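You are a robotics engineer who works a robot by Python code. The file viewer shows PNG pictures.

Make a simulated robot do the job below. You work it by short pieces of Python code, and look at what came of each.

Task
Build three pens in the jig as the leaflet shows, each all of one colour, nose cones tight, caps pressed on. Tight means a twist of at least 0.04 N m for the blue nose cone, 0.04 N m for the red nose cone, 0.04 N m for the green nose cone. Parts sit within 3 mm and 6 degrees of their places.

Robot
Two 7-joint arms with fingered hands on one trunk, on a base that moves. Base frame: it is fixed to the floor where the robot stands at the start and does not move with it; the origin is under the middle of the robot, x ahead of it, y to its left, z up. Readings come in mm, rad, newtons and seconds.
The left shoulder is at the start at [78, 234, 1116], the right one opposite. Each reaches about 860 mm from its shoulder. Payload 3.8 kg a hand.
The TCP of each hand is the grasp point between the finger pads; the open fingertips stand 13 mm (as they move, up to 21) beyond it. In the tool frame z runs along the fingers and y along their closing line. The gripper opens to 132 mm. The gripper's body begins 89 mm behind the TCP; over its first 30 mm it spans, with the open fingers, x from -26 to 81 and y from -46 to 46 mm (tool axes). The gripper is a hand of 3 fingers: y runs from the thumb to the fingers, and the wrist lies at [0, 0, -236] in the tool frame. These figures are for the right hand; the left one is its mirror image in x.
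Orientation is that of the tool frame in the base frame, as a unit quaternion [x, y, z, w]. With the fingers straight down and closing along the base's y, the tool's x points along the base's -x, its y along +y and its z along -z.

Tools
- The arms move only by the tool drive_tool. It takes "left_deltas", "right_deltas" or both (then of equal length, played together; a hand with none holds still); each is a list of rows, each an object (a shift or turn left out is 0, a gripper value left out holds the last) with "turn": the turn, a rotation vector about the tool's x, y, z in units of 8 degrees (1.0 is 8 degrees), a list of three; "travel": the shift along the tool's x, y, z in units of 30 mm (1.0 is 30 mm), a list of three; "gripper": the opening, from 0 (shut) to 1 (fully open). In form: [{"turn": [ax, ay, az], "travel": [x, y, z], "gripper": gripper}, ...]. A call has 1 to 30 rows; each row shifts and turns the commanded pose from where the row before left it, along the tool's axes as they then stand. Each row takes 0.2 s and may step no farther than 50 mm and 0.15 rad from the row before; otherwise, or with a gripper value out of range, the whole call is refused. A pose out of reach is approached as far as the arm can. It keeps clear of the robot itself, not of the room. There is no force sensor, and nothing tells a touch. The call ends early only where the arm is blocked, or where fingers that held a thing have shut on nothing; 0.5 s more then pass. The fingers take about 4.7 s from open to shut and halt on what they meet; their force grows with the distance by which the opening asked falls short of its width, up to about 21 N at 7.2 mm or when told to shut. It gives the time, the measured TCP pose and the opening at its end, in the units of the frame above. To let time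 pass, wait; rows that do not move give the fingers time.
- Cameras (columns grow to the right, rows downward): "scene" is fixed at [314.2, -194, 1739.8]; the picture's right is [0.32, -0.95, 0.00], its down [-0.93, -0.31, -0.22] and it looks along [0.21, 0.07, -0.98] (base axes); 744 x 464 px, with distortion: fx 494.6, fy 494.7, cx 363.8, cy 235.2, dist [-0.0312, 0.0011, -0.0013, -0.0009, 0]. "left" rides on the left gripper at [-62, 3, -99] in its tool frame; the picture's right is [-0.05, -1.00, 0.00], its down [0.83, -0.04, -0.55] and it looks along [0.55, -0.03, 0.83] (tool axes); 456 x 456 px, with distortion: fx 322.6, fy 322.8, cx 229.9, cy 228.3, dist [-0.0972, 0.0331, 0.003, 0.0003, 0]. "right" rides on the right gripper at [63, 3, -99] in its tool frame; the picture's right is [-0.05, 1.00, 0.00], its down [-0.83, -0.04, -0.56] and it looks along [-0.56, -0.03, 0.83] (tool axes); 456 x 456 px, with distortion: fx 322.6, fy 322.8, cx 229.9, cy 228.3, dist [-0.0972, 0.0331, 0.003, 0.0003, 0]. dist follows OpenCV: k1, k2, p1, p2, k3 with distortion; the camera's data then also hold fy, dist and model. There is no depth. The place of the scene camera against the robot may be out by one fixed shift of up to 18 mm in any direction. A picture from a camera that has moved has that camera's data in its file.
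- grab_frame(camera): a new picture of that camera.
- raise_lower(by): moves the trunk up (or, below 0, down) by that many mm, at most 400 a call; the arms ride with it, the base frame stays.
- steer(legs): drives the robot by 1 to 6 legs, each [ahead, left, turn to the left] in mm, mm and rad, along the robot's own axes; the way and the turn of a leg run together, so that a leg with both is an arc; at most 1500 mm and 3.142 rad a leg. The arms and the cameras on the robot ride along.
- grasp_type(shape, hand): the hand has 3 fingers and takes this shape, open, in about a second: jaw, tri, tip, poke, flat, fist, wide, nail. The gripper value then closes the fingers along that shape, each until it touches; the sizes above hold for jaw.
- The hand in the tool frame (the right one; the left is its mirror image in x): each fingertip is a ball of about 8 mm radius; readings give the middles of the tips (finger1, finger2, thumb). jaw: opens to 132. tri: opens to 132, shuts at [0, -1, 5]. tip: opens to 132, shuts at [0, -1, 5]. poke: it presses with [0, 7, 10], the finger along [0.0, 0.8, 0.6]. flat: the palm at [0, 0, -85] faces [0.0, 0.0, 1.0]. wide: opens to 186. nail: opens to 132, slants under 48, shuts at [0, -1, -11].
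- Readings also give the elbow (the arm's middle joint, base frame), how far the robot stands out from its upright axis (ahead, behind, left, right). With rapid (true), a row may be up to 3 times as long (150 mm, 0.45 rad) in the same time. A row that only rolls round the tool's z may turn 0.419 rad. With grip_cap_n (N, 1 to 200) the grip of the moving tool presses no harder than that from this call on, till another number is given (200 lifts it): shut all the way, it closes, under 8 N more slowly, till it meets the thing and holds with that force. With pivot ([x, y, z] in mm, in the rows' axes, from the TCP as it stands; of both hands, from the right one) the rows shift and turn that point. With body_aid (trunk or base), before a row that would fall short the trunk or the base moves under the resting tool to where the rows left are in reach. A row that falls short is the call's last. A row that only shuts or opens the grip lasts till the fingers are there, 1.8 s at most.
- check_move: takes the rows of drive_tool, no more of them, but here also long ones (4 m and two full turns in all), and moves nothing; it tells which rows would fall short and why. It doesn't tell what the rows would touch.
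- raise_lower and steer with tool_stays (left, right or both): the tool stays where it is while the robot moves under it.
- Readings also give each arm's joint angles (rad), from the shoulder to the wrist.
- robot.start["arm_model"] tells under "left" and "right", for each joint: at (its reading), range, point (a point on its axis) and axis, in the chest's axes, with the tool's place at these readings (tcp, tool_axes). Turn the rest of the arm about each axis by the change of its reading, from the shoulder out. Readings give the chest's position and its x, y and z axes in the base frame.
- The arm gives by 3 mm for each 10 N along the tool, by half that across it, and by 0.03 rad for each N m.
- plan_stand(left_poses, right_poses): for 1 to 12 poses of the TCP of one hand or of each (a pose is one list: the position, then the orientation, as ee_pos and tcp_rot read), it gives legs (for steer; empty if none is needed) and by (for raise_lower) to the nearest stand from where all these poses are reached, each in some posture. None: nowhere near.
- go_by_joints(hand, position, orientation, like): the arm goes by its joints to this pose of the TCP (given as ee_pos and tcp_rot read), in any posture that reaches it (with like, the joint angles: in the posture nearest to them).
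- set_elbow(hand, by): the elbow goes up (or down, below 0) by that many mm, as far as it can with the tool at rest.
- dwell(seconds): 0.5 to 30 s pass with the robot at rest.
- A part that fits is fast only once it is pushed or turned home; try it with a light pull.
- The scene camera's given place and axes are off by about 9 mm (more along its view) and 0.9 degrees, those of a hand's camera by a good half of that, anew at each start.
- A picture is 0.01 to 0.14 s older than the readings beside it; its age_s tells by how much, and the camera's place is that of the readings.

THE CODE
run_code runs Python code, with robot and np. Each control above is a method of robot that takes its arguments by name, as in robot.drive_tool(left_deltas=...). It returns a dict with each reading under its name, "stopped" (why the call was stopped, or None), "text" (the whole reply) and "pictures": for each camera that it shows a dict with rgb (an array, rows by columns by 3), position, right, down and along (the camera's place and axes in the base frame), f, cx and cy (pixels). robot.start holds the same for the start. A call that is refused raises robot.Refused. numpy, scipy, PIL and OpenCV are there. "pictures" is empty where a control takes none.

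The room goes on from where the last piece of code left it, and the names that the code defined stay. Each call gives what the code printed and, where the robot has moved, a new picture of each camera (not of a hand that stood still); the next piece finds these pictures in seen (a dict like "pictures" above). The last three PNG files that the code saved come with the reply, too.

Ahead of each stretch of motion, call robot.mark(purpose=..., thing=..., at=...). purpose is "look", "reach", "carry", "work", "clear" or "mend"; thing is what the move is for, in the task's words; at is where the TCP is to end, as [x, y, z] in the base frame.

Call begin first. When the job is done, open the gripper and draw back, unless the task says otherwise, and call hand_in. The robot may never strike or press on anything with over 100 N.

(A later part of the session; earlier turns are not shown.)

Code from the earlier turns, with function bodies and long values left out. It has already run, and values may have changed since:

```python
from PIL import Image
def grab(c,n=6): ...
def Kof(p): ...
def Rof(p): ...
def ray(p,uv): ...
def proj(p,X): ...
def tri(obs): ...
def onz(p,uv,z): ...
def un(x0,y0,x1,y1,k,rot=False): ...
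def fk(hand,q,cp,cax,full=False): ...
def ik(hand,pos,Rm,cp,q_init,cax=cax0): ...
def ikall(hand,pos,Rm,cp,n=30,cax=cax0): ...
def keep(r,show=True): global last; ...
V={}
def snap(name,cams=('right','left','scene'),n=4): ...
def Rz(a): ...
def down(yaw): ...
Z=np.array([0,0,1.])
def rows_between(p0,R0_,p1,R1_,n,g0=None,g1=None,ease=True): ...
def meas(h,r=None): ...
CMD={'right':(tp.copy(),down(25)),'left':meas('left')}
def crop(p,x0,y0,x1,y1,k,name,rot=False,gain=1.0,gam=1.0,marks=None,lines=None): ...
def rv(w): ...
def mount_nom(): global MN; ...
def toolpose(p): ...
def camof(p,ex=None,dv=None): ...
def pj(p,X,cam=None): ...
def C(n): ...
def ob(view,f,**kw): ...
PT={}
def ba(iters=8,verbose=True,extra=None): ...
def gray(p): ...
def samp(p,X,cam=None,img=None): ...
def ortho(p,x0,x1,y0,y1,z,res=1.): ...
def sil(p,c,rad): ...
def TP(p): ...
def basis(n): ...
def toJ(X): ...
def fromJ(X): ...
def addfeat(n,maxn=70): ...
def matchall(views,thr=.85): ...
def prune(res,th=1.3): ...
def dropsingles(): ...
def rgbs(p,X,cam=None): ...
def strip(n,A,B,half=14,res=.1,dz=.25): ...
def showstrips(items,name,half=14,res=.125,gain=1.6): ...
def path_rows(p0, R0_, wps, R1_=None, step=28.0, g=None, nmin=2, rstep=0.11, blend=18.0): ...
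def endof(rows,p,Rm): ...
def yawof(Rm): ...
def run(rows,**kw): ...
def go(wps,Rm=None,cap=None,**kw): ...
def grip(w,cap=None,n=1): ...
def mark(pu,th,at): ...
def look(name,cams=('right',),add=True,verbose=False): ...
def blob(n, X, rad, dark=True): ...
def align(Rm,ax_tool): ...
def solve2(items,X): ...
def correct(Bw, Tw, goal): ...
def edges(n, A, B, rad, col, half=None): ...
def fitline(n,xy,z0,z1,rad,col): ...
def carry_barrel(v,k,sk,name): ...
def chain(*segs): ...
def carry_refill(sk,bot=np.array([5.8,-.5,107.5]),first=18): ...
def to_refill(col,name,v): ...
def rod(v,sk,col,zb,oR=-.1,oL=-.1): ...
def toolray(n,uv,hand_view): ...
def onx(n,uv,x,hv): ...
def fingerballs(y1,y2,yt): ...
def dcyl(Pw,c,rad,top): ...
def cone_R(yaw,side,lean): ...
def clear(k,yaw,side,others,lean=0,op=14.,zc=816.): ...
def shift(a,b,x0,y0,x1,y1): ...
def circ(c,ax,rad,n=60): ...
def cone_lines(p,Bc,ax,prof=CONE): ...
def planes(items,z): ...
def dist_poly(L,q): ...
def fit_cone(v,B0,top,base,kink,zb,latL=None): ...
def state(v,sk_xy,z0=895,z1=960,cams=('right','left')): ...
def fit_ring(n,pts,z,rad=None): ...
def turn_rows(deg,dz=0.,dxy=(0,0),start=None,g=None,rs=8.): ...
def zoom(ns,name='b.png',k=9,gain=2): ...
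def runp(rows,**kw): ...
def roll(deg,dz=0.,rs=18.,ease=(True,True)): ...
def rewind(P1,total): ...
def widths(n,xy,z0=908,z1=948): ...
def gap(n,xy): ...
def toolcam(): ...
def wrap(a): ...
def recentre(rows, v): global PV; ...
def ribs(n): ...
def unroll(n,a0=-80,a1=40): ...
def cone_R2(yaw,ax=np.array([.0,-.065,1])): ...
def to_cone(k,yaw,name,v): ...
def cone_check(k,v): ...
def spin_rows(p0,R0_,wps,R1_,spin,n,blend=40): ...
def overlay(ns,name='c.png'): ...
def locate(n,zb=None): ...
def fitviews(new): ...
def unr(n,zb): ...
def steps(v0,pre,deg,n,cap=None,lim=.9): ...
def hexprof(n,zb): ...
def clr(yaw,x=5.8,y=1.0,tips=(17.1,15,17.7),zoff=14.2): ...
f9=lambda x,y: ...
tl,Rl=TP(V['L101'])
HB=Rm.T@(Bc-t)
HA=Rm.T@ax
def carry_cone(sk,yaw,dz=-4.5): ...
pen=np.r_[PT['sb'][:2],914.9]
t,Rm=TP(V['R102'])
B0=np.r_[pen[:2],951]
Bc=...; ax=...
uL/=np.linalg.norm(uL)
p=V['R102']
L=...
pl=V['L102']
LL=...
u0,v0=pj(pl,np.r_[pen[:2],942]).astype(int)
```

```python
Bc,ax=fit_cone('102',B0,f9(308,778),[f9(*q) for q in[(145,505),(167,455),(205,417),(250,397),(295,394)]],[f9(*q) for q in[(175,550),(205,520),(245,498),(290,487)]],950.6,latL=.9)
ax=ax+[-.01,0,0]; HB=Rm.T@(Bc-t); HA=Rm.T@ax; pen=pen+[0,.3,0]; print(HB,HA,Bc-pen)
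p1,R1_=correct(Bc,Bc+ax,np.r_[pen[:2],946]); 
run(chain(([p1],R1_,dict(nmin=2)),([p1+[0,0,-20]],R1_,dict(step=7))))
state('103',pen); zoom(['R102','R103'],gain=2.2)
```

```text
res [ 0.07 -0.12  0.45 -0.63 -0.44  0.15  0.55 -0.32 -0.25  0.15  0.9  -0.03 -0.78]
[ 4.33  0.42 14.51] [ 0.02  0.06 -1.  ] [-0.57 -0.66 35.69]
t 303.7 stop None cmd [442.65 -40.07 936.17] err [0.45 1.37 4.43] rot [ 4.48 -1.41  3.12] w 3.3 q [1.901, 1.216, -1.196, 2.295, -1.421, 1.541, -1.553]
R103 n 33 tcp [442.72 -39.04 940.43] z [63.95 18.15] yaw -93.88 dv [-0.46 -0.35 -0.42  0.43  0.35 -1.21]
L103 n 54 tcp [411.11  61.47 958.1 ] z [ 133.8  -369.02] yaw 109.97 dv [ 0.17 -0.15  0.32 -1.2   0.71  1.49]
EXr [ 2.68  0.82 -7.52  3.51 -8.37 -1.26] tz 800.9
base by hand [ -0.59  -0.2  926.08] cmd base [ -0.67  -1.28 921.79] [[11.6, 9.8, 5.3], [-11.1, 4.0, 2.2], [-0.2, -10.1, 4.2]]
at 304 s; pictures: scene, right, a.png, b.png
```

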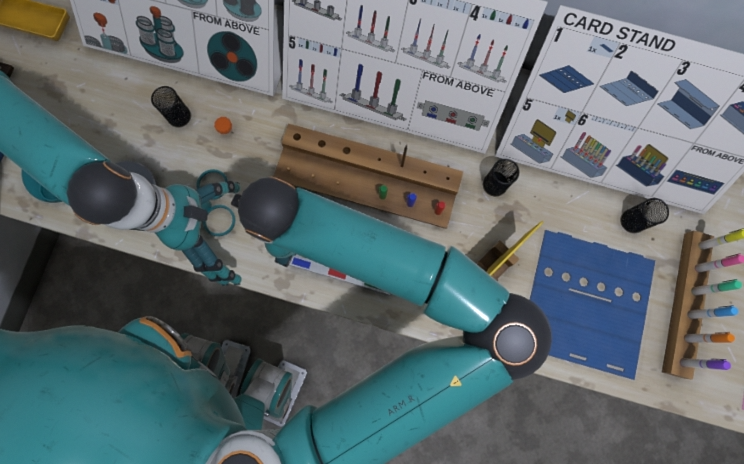

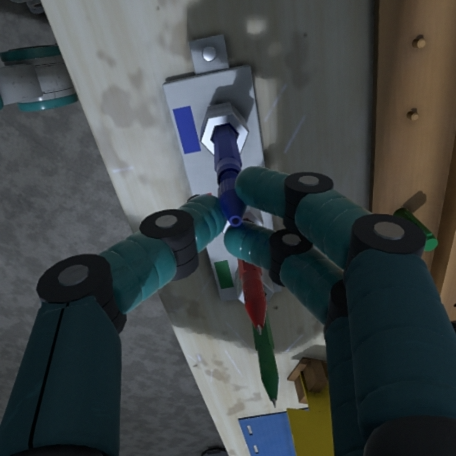

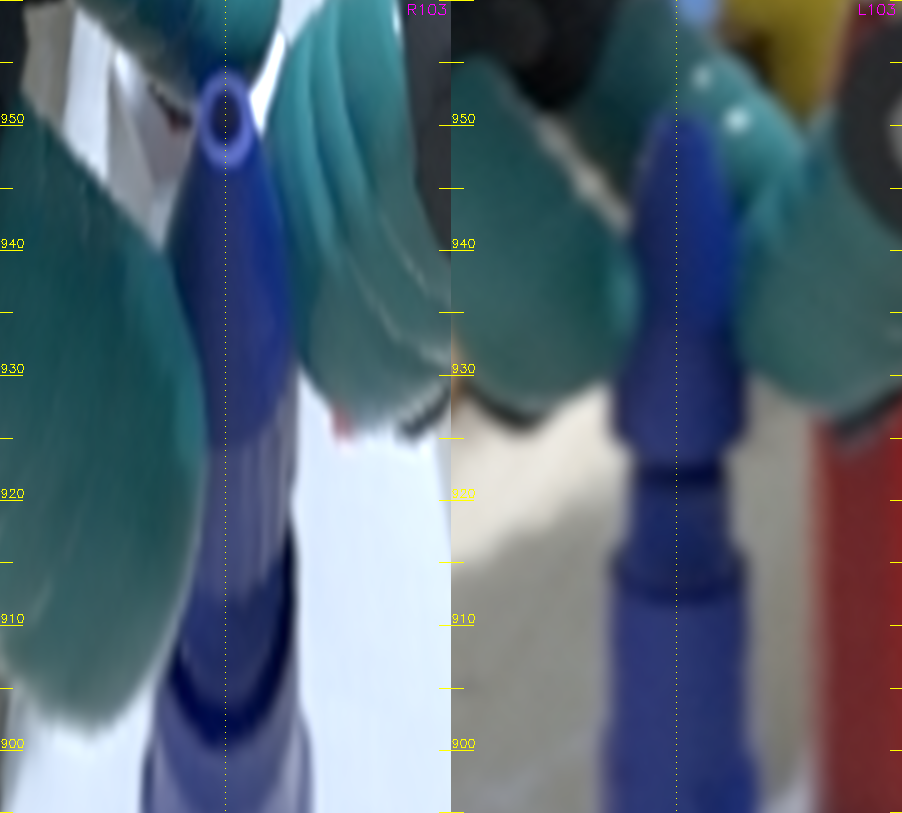

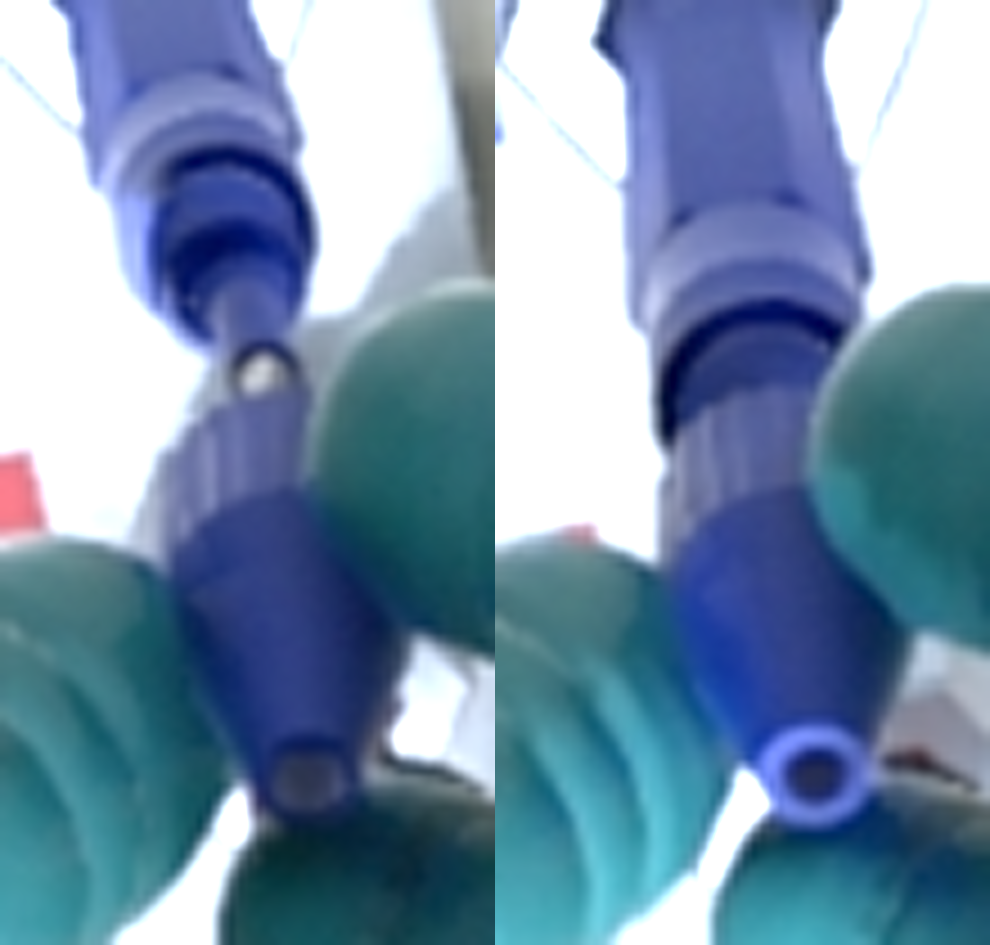

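```python
t,Rm=TP(V['R103']); HB=Rm.T@(np.r_[pen[:2]+[-.1,-.1],926.1]-t); print(HB)
go(CMD['right'][0]+[0,.15,-7.5],None,nmin=4)
state('104',pen); zoom(['R103','R104'],gain=2.2)
```

```text
[ 4.46  0.9  14.52]
t 304.8 stop None cmd [442.65 -39.92 928.67] err [0.35 1.62 4.43] rot [ 4.47 -4.21  0.27] w 3.3 q [1.887, 1.211, -1.204, 2.3, -1.442, 1.534, -1.55]
R104 n 33 tcp [442.57 -38.69 933.35] z [66.67 17.65] yaw -93.89 dv [-0.27 -0.14  0.1   0.2   0.46  0.19]
L104 n 55 tcp [411.13  61.52 958.1 ] z [ 133.97 -368.98] yaw 109.99 dv [ 0.18 -0.14  0.25 -1.02  0.59  1.03]
EXr [ 2.67  0.82 -7.52  3.53 -8.4  -1.25] tz 800.89
base by hand [ -0.22   0.24 919.02] cmd base [ -0.19  -1.03 914.32] [[11.6, 9.8, 5.3], [-11.1, 4.0, 2.2], [-0.2, -10.1, 4.2]]
at 305 s; pictures: scene, right, a.png, b.png
```

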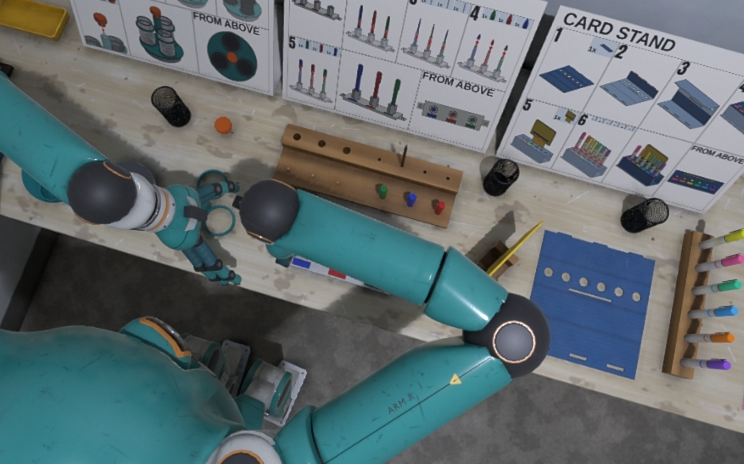

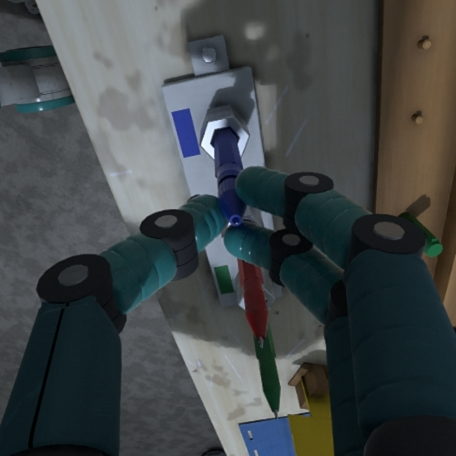

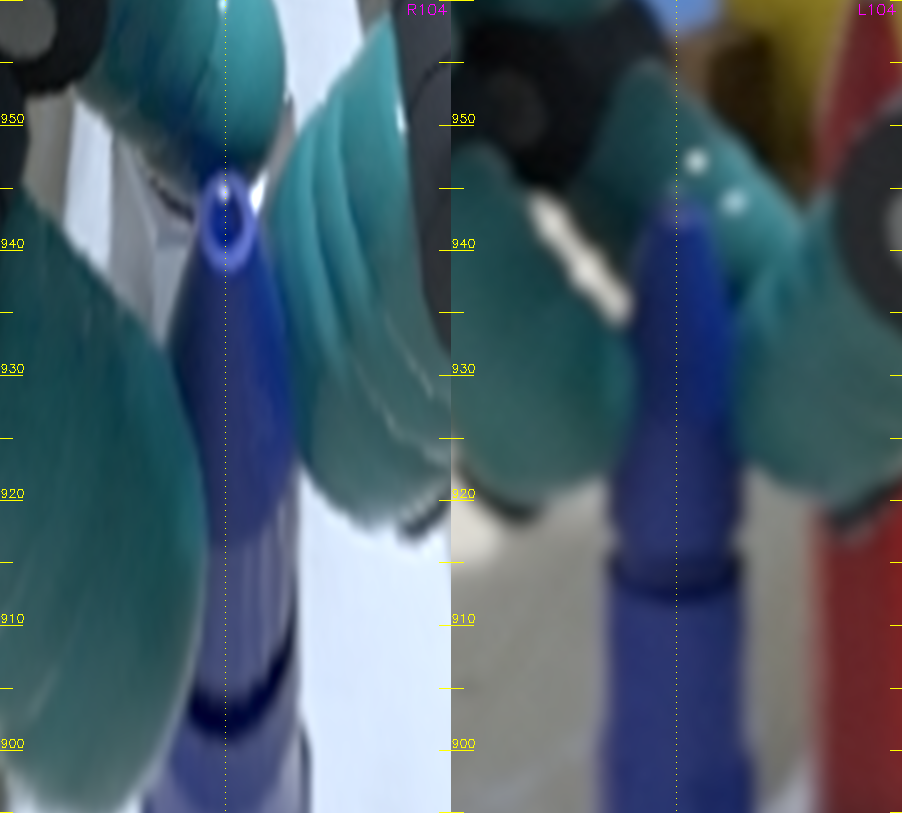

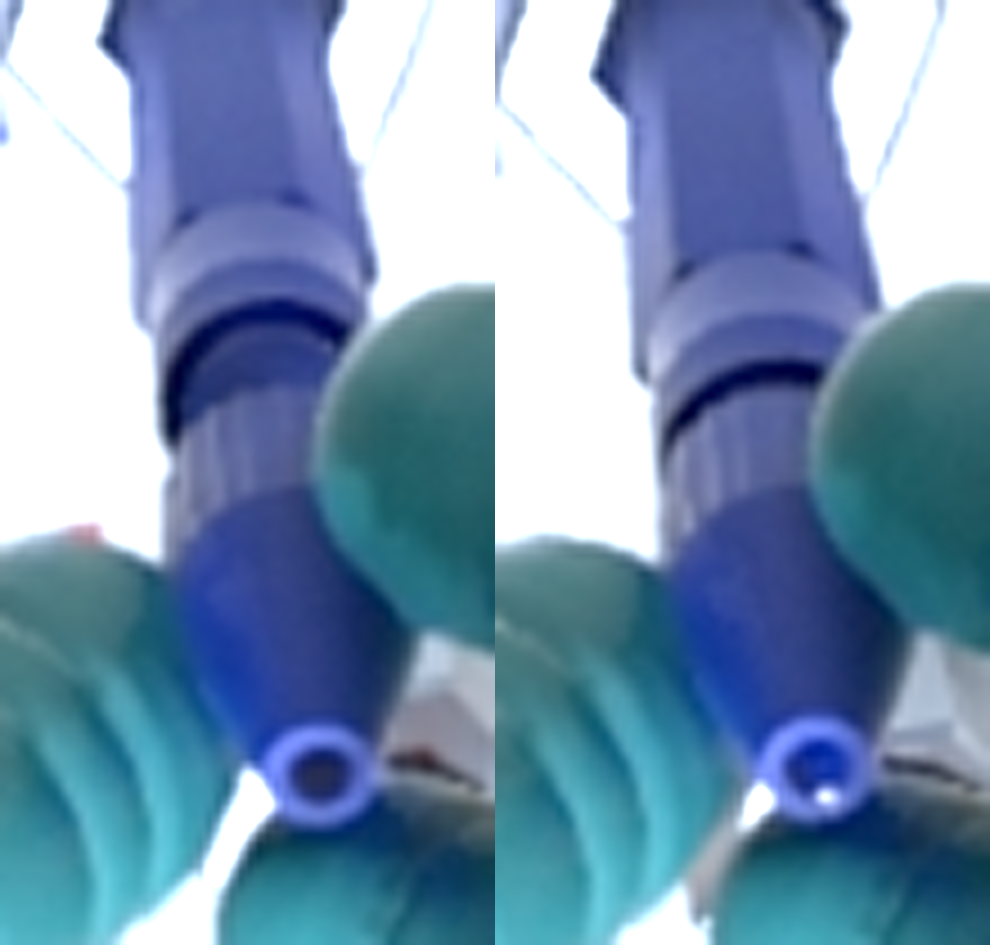

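```python
mark('work','blue nose cone',CMD['right'][0])
rows=turn_rows(256,dz=-1.9,dxy=(0,-0.2),rs=10)
tx=robot.check_move(right_deltas=rows)['text']; print(tx[:300])
if 'every row' in tx:
    run(rows,rapid=True,grip_cap_n=7); state('105',pen); zoom(['R104','R105','R80'])
```

```text
every row is in reach
right fingertips at the last pose, as now bent (base frame): [[436.0, -27.0, 928.0], [461.0, -29.0, 929.0], [451.0, -45.0, 928.0]]
t 310.5 stop None cmd [449.73 -36.47 926.77] err [-0.03  1.17  5.63] rot [ 6.34 -3.39 -4.78] w 2.6 q [2.1, 1.248, -1.487, 2.208, -1.295, 1.351, 2.784]
R105 n 29 tcp [449.79 -35.42 932.63] z [-27.48  64.08] yaw 9.7 dv [-0.02  0.27  0.15  0.59  0.29 -0.44]
L105 n 51 tcp [411.03  61.57 957.96] z [ 133.57 -369.04] yaw 109.97 dv [ 0.23 -0.03  0.26 -1.23  0.85  1.41]
EXr [ 2.67  0.82 -7.48  3.54 -8.39 -1.26] tz 800.85
base by hand [ -0.1   -0.06 918.28] cmd base [ -0.19  -1.23 912.42] [[11.6, 9.8, 5.3], [-12.2, 4.6, 3.5], [0.6, -11.5, 3.5]]
at 311 s; pictures: scene, right, a.png, b.png
```

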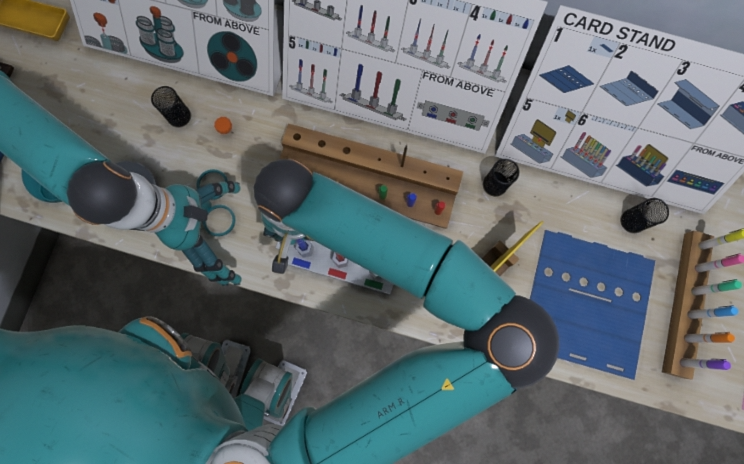

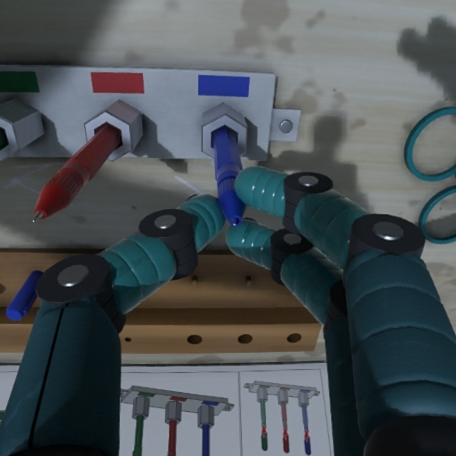

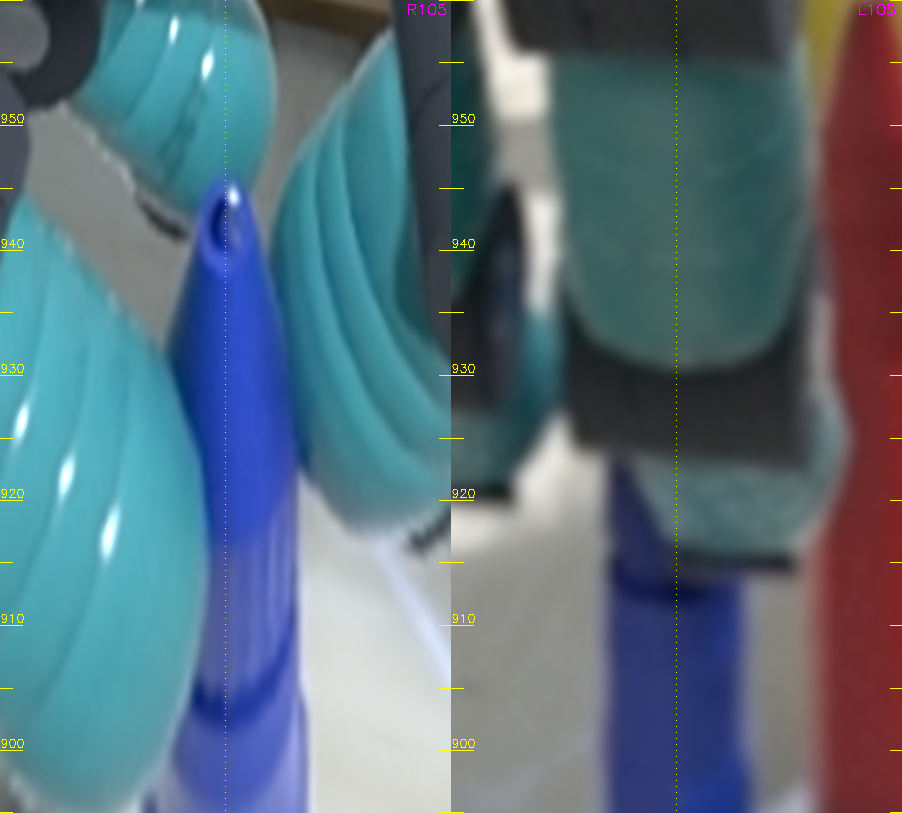

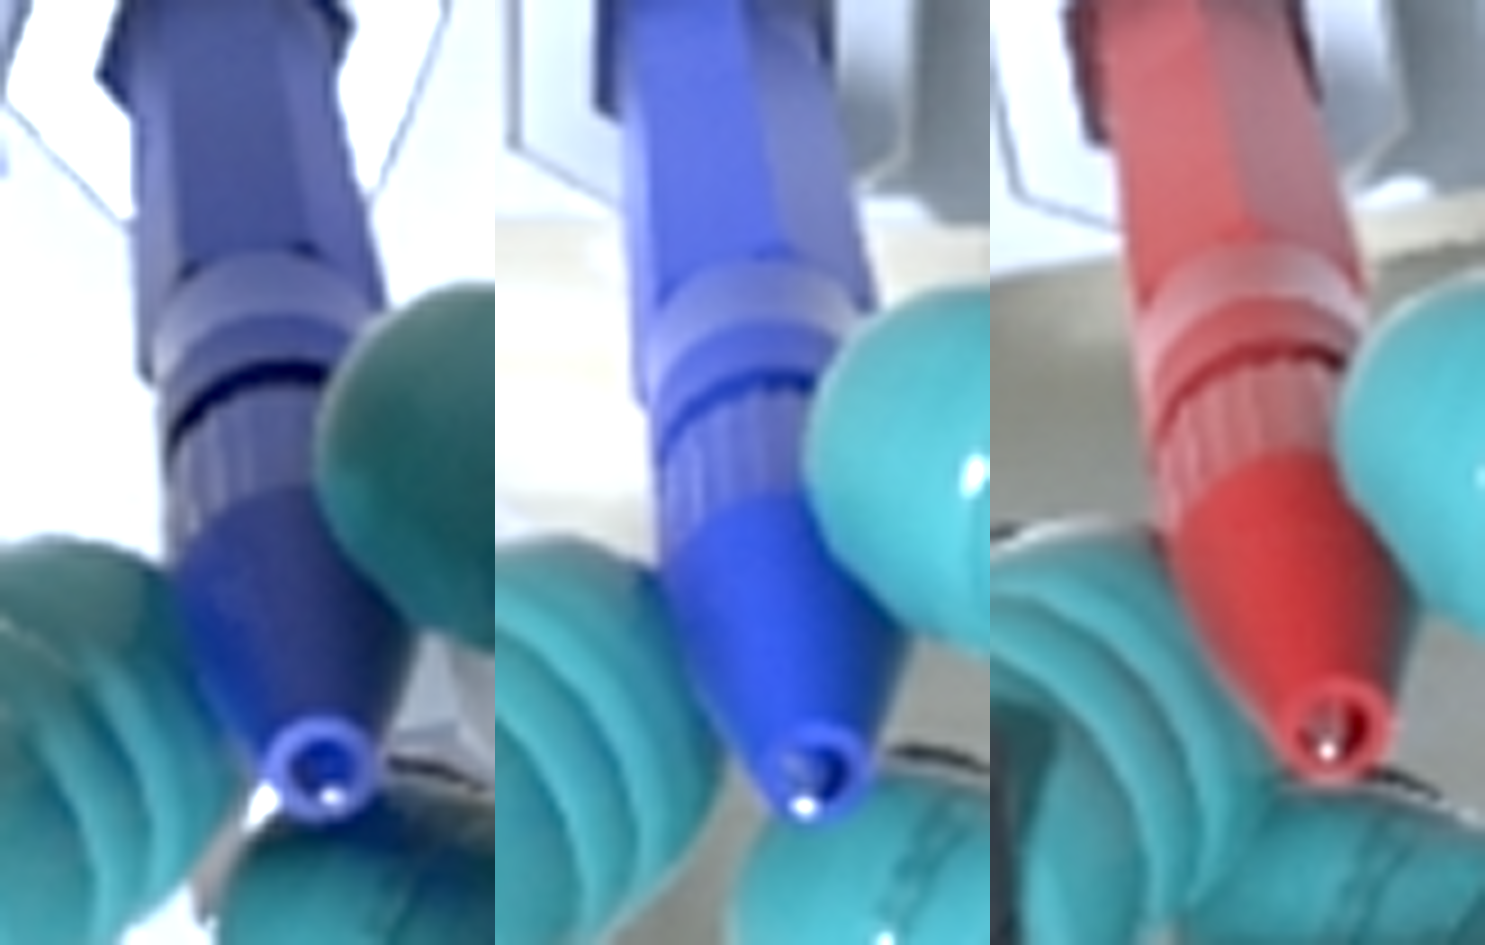

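```python
grip(16); PV=np.array([6.2,1.0,4.3]); PG=np.r_[pen[:2]+[0,-1.3],920.0]
rewind(PG,319); grip(0,cap=10,n=3); snap('106',('right',),8); ZBF=11.3; p1=ribs('R106')
runp(roll(318,dz=-1.2,rs=11.5),rapid=True); look('107',('right',),add=False); p2=ribs('R107'); zoom(['R106','R107','R82'])
t,Rm=TP(V['R107']); print(Rm.T@(np.r_[pen[:2],916.8]-t),t-CMD['right'][0])
```

```text
t 311.6 stop None cmd [449.73 -36.47 926.77] err [0.17 1.27 5.53] rot [ 6.21 -1.51 -0.73] w 15.8 q [2.1, 1.248, -1.487, 2.206, -1.295, 1.351, 2.78]
  tips [[11.7, 16.4, 4.6], [-11.7, 14.1, 4.6], [-0.5, -17.0, 4.0]]
t 316.9 stop None piv [444.95 -35.59 920.  ] yaw 329.1 err [-0.85  1.44  5.9 ] rot [ 4.92  2.79 -4.64] w 15.9 q [1.868, 1.176, -1.194, 2.217, -1.398, 1.571, -2.698]
t 318.4 stop None cmd [449.75 -39.64 924.3 ] err [-0.95  1.14  6.  ] rot [ 5.46  4.71 -6.56] w 0.9 q [1.868, 1.176, -1.194, 2.217, -1.398, 1.571, -2.695]
  tips [[12.8, 11.0, 5.8], [-12.2, 1.4, 2.3], [-0.2, -8.2, 3.9]]
  R106 xy 4.7 3.3 amp 3.2 phase -65 gap 0.19
t 324.7 stop None piv [444.95 -35.59 918.8 ] yaw 11.1 err [-0.52  1.19  7.2 ] rot [ 3.98  0.39 -4.69] w 0.9 q [2.128, 1.201, -1.51, 2.213, -1.332, 1.386, 2.822]
R107 n 29 tcp [450.18 -33.98 929.97] z [-1.57  1.53] yaw 10.74 dv [-0.59  0.19  0.27  0.28  0.21  0.18]
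EXr [ 2.67  0.83 -7.47  3.55 -8.41 -1.23] tz 800.84
  R107 xy 8.8 2.6 amp 0.2 phase -90 gap -0.24
[ 5.19  0.64 13.18] [-1.04  1.41  6.87]
at 325 s; pictures: scene, right, b.png
```

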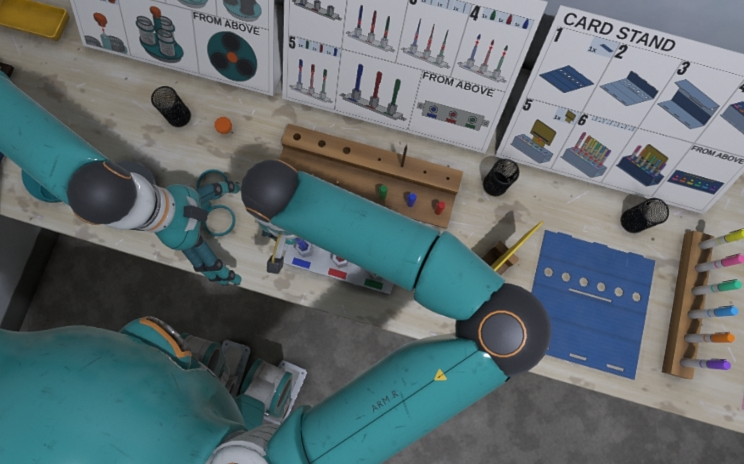

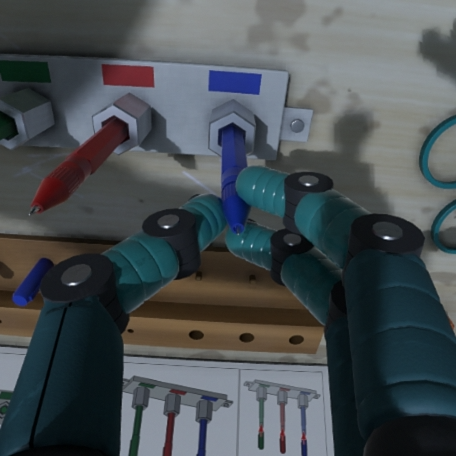

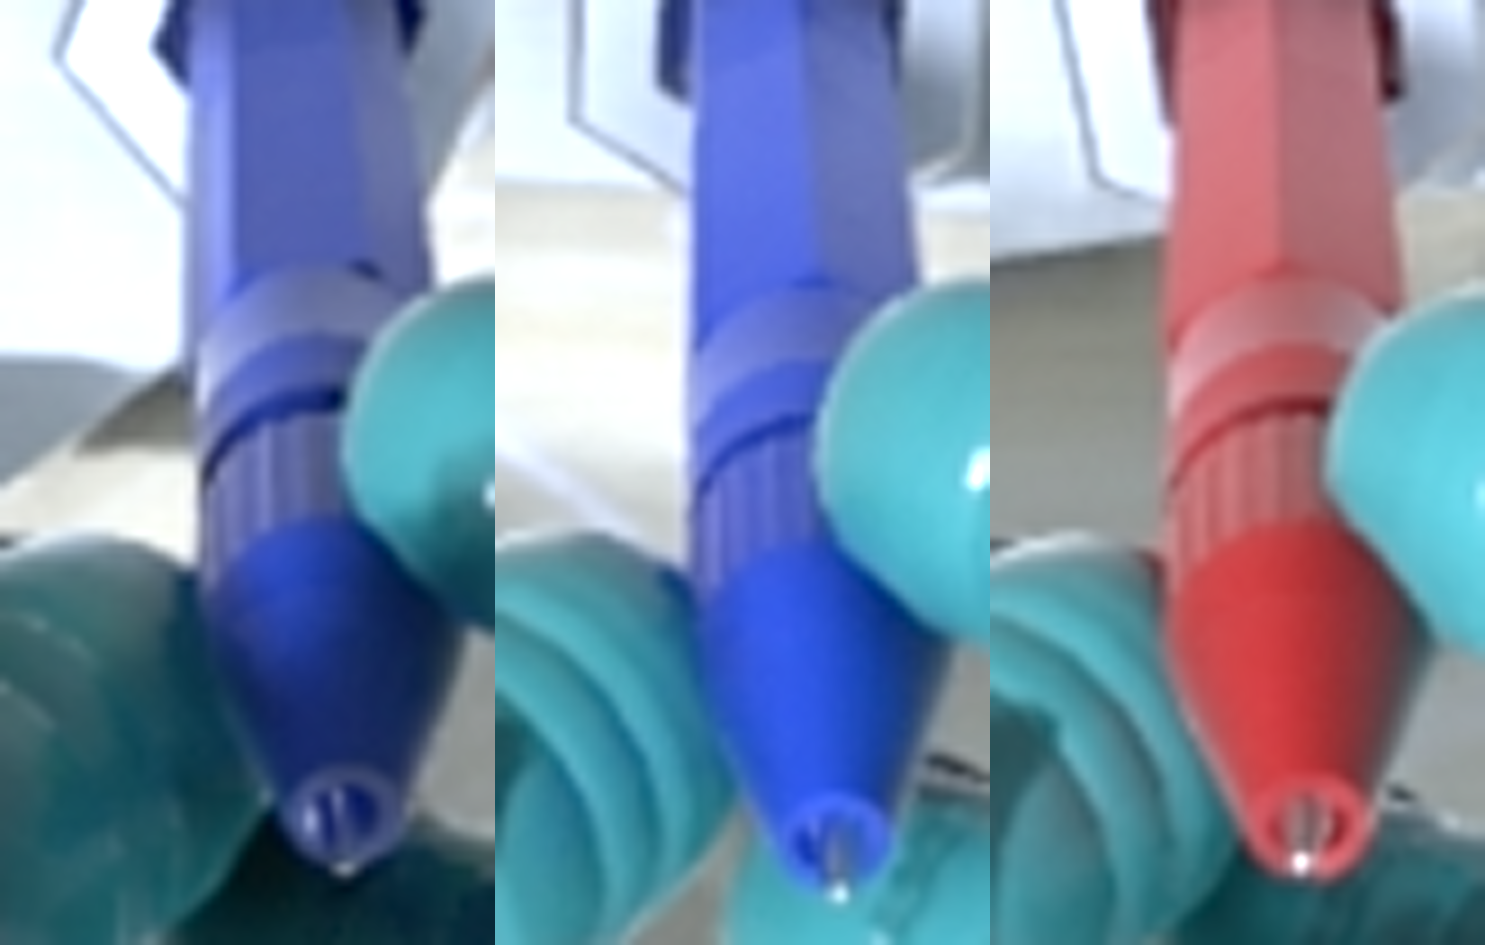

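```python
_roll=roll
def roll(deg,dz=0.,rs=18.,ease=(True,True)):
    rows=_roll(deg,0.,rs,ease); m=int(round(abs(dz)/.2))
    for j in range(m): rows[int((j+.5)*len(rows)/m)]['travel']=[0,0,float(-dz/m/30)]
    return rows
grip(16); PV=np.array([6.3,1.2,4.3]); PG=np.r_[pen[:2]+[1.0,-1.3],916.8]
rewind(PG,318); snap('108',('right',),8); ZBF=11.2; ribs('R108'); grip(0,cap=10,n=3); snap('109',('right',),8); p1=ribs('R109')
runp(roll(318,dz=-1.0,rs=11.5),rapid=True); look('110',('right',),add=False); p2=ribs('R110'); zoom(['R108','R109','R110','R84'],k=7)
t,Rm=TP(V['R110']); print(Rm.T@(np.r_[pen[:2],915.7]-t),t-CMD['right'][0])
```

```text
t 325.8 stop None cmd [451.22 -35.39 923.1 ] err [-0.12  1.29  7.1 ] rot [-0.19  1.99 -4.69] w 15.3 q [2.128, 1.201, -1.51, 2.211, -1.332, 1.386, 2.819]
  tips [[11.9, 16.8, 5.5], [-12.5, 14.7, 5.5], [0.0, -15.6, 3.9]]
t 331.1 stop None piv [445.95 -35.59 916.8 ] yaw 329.1 err [-0.63  0.46  6.6 ] rot [ 4.72 -5.46 -4.64] w 15.4 q [1.859, 1.18, -1.183, 2.224, -1.408, 1.573, -2.697]
  R108 xy 6.4 1.1 amp 2.8 phase 15 gap 0.79
t 333.2 stop None cmd [450.73 -39.86 921.1 ] err [-0.53  0.06  6.3 ] rot [  7.18  -4.06 -10.95] w 3.6 q [1.857, 1.18, -1.183, 2.224, -1.408, 1.573, -2.693]
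  tips [[11.6, 12.6, 4.7], [-11.5, 4.3, 4.0], [-0.7, -9.6, 4.0]]
  R109 xy 6.7 1.5 amp 2.5 phase 50 gap 0.52
t 339.4 stop None piv [445.95 -35.59 915.8 ] yaw 11.1 err [-1.16  1.46  6.1 ] rot [ 1.99  0.19 -8.67] w 1.0 q [2.114, 1.196, -1.504, 2.206, -1.342, 1.388, 2.82]
R110 n 29 tcp [452.35 -34.09 926.69] z [-1.56  1.23] yaw 10.58 dv [ 0.38 -0.14  0.   -0.21  0.    0.03]
EXr [ 2.67  0.83 -7.49  3.55 -8.41 -1.27] tz 800.85
  R110 xy 7.0 1.3 amp 2.1 phase 97 gap 0.24
[ 7.3   1.15 11.  ] [-0.01  1.47  6.59]
at 339 s; pictures: scene, right, b.png
```

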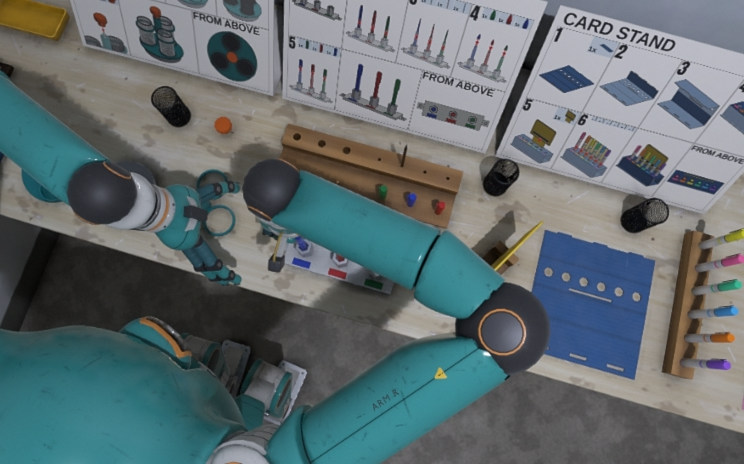

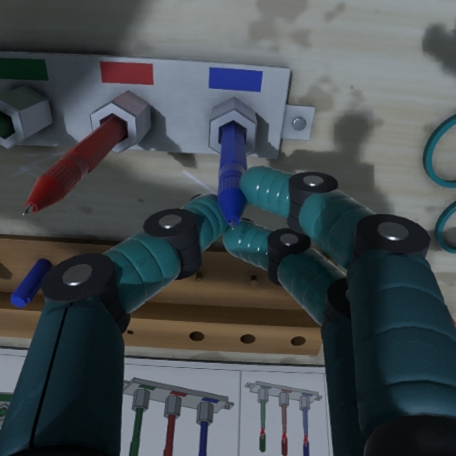

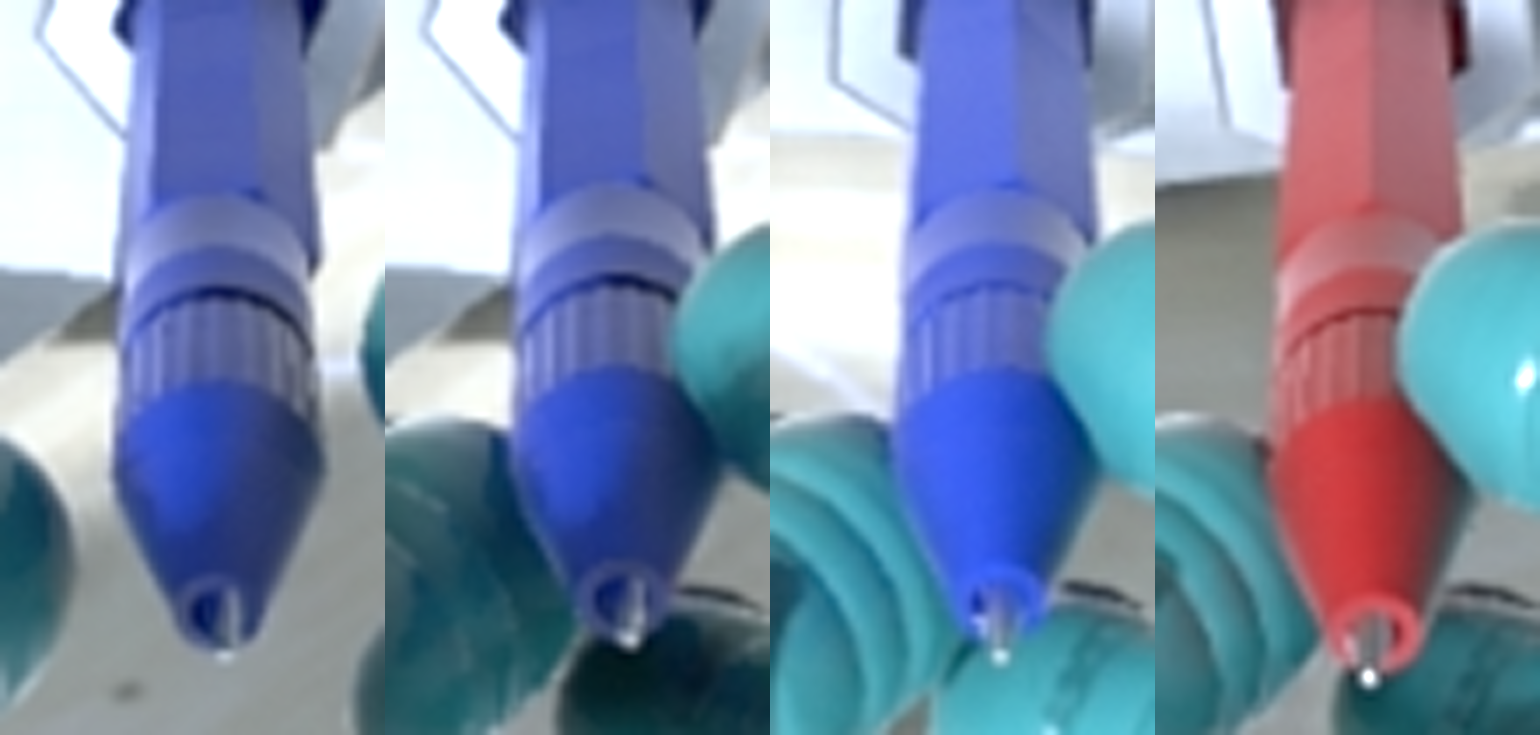

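```python
grip(16); PV=np.array([5.7,1.3,4.3]); PG=np.r_[pen[:2]+[.5,-1.35],915.6]
rewind(PG,320); grip(0,cap=12,n=3); snap('111',('right',),8); ZBF=10.9; p1=ribs('R111')
runp(roll(198,dz=-.6,rs=11),rapid=True); look('112',('right',),add=False); p2=ribs('R112'); zoom(['R86','R111','R112','R87'],k=7)
t,Rm=TP(V['R112']); print(Rm.T@(np.r_[pen[:2],915.1]-t),t-CMD['right'][0])
Image.fromarray(np.vstack([unr(n,ZBF) for n in ['R111','R112']])).save('a.png')
```

```text
t 340.7 stop None cmd [452.36 -35.56 920.1 ] err [-0.86  1.36  6.  ] rot [ 1.8   2.18 -4.69] w 14.9 q [2.114, 1.197, -1.504, 2.206, -1.342, 1.389, 2.817]
  tips [[12.1, 15.2, 6.2], [-12.1, 15.1, 5.7], [0.2, -17.6, 3.9]]
t 345.9 stop None piv [445.45 -35.64 915.6 ] yaw 331.1 err [-0.1   0.64  6.7 ] rot [ 3.87 -1.   -6.05] w 15.4 q [1.852, 1.175, -1.185, 2.222, -1.412, 1.574, -2.728]
t 347.5 stop None cmd [449.8  -39.54 919.9 ] err [-0.1   0.64  6.7 ] rot [ 1.94 -0.5  -6.55] w 0.0 q [1.852, 1.175, -1.185, 2.222, -1.412, 1.574, -2.726]
  tips [[12.1, 13.1, 6.4], [-12.3, 1.7, 2.6], [-0.7, -8.0, 4.0]]
  R111 xy 5.8 3.1 amp 2.9 phase -110 gap 0.44
t 351.7 stop None piv [445.45 -35.64 915.  ] yaw 133.1 err [1.3  1.19 8.3 ] rot [ -0.     0.   -12.17] w 0.0 q [2.014, 1.178, -1.367, 2.239, -1.37, 1.466, 0.757]
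R112 n 10 tcp [442.81 -28.84 926.42] z [ 0.7  -0.64] yaw 132.43 dv [-0.25 -0.08 -0.81 -1.23 -0.07  0.34]
EXr [ 2.66  0.81 -7.44  3.56 -8.34 -1.22] tz 800.83
  R112 xy 5.9 2.5 amp 1.1 phase -67 gap 0.04
[ 5.45  2.11 11.33] [0.31 1.75 7.12]
at 352 s; pictures: scene, right, b.png, a.png
```

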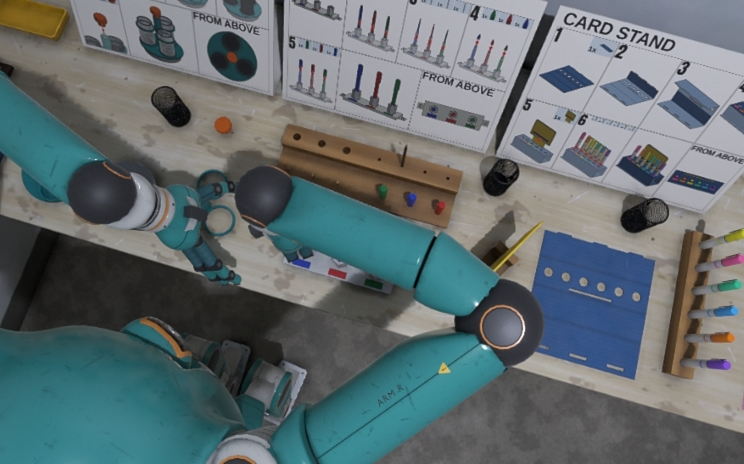

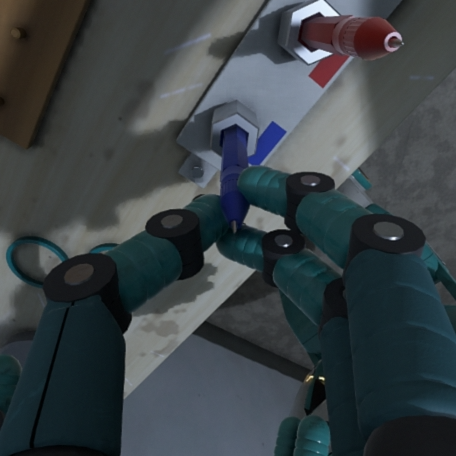

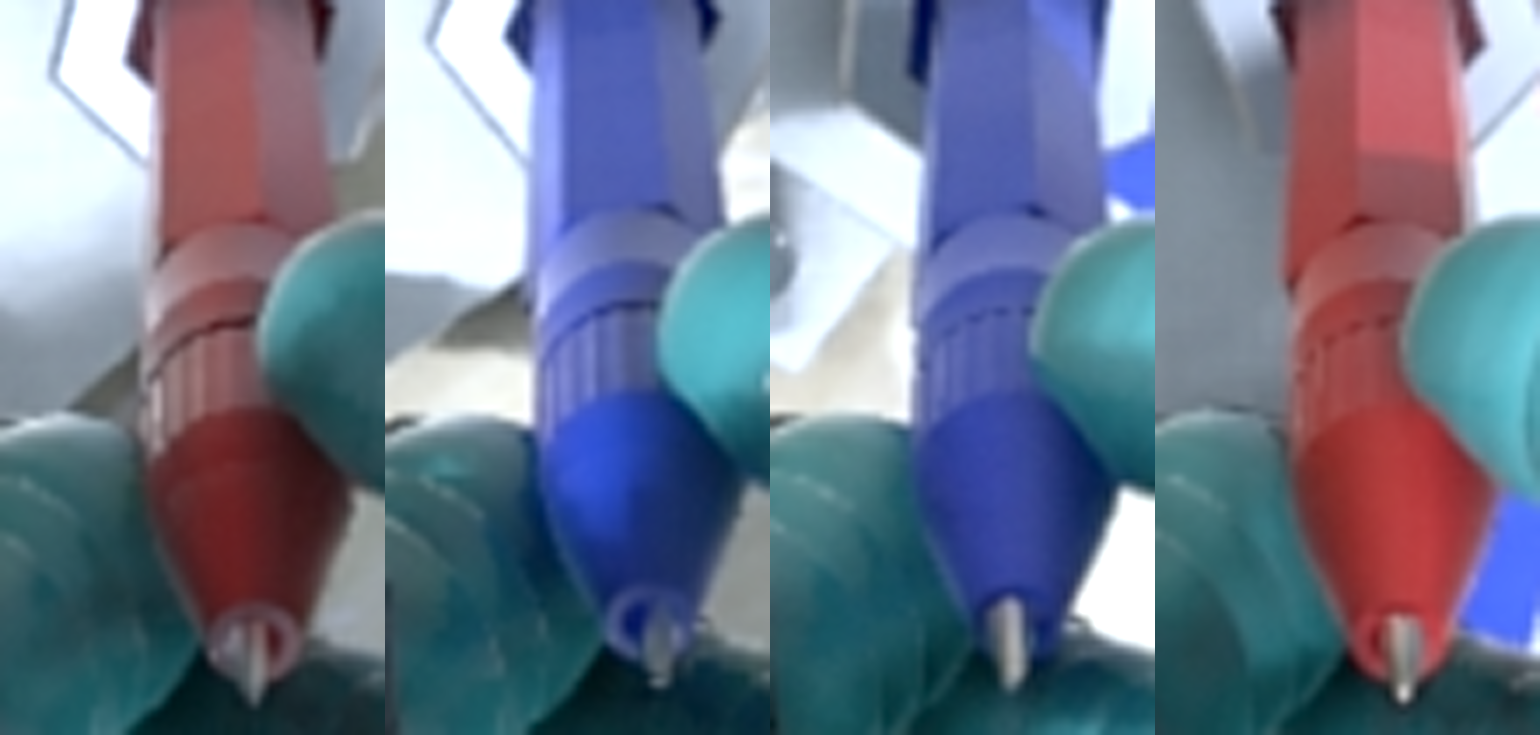

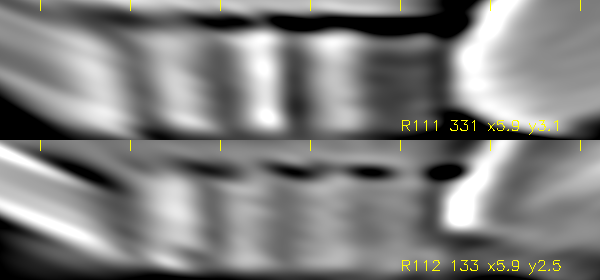

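```python
PV=np.array([5.6,2.0,4.3]); ZBF=11.2
ns=['R112']; ph=ribs('R112'); cnt=0
for i,deg in enumerate([27,9,9,9,9,9,9,9]):
    runp([{'turn':[0,0,deg/8]}] if deg<=9 else roll(deg,rs=8),grip_cap_n=21); v='113'+str(i); snap(v,('right',),8); p2=ribs('R'+v); ns.append('R'+v)
    d=wrap(p2-ph-90)+90; ph=p2; cnt=cnt+1 if d>100 else 0; print('   dphase',round(d))
    if cnt>=2 or abs(V['R'+v]['cone'][0]-V[ns[0]]['cone'][0])>.9: break
Image.fromarray(np.vstack([np.hstack([hexprof(n,ZBF),unr(n,ZBF)[::2]]) for n in ns])).save('a.png'); zoom(ns[-5:],k=6)
```

```text
R112 xy 5.7 2.5 amp 1.1 phase -62 gap 0.04
t 353.1 stop None piv [444.87 -36.05 915.  ] yaw 106.1 err [0.26 1.51 6.4 ] rot [-1.6   1.2  -6.36] w 0.0 q [2.044, 1.176, -1.405, 2.227, -1.363, 1.447, 1.211]
  R1130 xy 5.5 2.6 amp 1.0 phase -43 gap -0.07
   dphase 19
t 353.7 stop None piv [444.87 -36.05 915.  ] yaw 97.1 err [-0.26  0.74  6.6 ] rot [ 0.35 -5.65 -4.24] w 0.0 q [2.047, 1.18, -1.408, 2.231, -1.368, 1.442, 1.367]
  R1131 xy 5.6 2.6 amp 1.2 phase 11 gap -0.07
   dphase 55
t 354.3 stop None piv [444.87 -36.05 915.  ] yaw 88.1 err [0.15 1.62 6.1 ] rot [-1.44 -1.39 -5.59] w 0.0 q [2.049, 1.178, -1.412, 2.224, -1.363, 1.442, 1.522]
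  R1132 xy 5.5 2.6 amp 0.4 phase 75 gap -0.04
   dphase 63
t 354.8 stop None piv [444.87 -36.05 915.  ] yaw 79.1 err [0.91 0.63 6.6 ] rot [-2.82  0.27 -3.04] w 0.0 q [2.053, 1.18, -1.417, 2.22, -1.361, 1.44, 1.669]
  R1133 xy 5.5 2.7 amp 0.5 phase 114 gap -0.08
   dphase 39
t 355.3 stop None piv [444.87 -36.05 915.  ] yaw 70.1 err [0.94 0.17 7.2 ] rot [-6.72  2.62 -7.24] w 0.0 q [2.073, 1.183, -1.447, 2.215, -1.354, 1.424, 1.82]
  R1134 xy 4.6 3.6 amp 0.8 phase -47 gap -0.03
   dphase 198
R112 yaw 133 az 2.2 [(-6.2, 52), (-5.4, 52), (0.84, 11), (1.76, 13), (5.92, 56), (7.24, 26)]
R1130 yaw 106 az 2.1 [(-6.76, 17), (-2.16, 10), (-1.24, 7), (1.8, 3), (4.8, 51)]
R1131 yaw 97 az 2.1 [(-6.64, 10), (-2.96, 13), (-0.56, 4), (1.12, 3), (4.08, 43), (6.12, 45)]
R1132 yaw 88 az 2.0 [(-6.68, 11), (-3.92, 20), (3.2, 30), (6.16, 56)]
R1133 yaw 79 az 2.0 [(-6.56, 19), (-4.68, 28), (2.28, 20), (6.08, 64)]
R1134 yaw 70 az 1.1 [(-9.56, 13), (-8.24, 29), (-5.48, 38), (1.16, 10), (2.48, 4), (3.36, 6), (4.4, 4), (5.76, 49), (9.64, 3)]
at 355 s; pictures: scene, right, a.png, b.png
```

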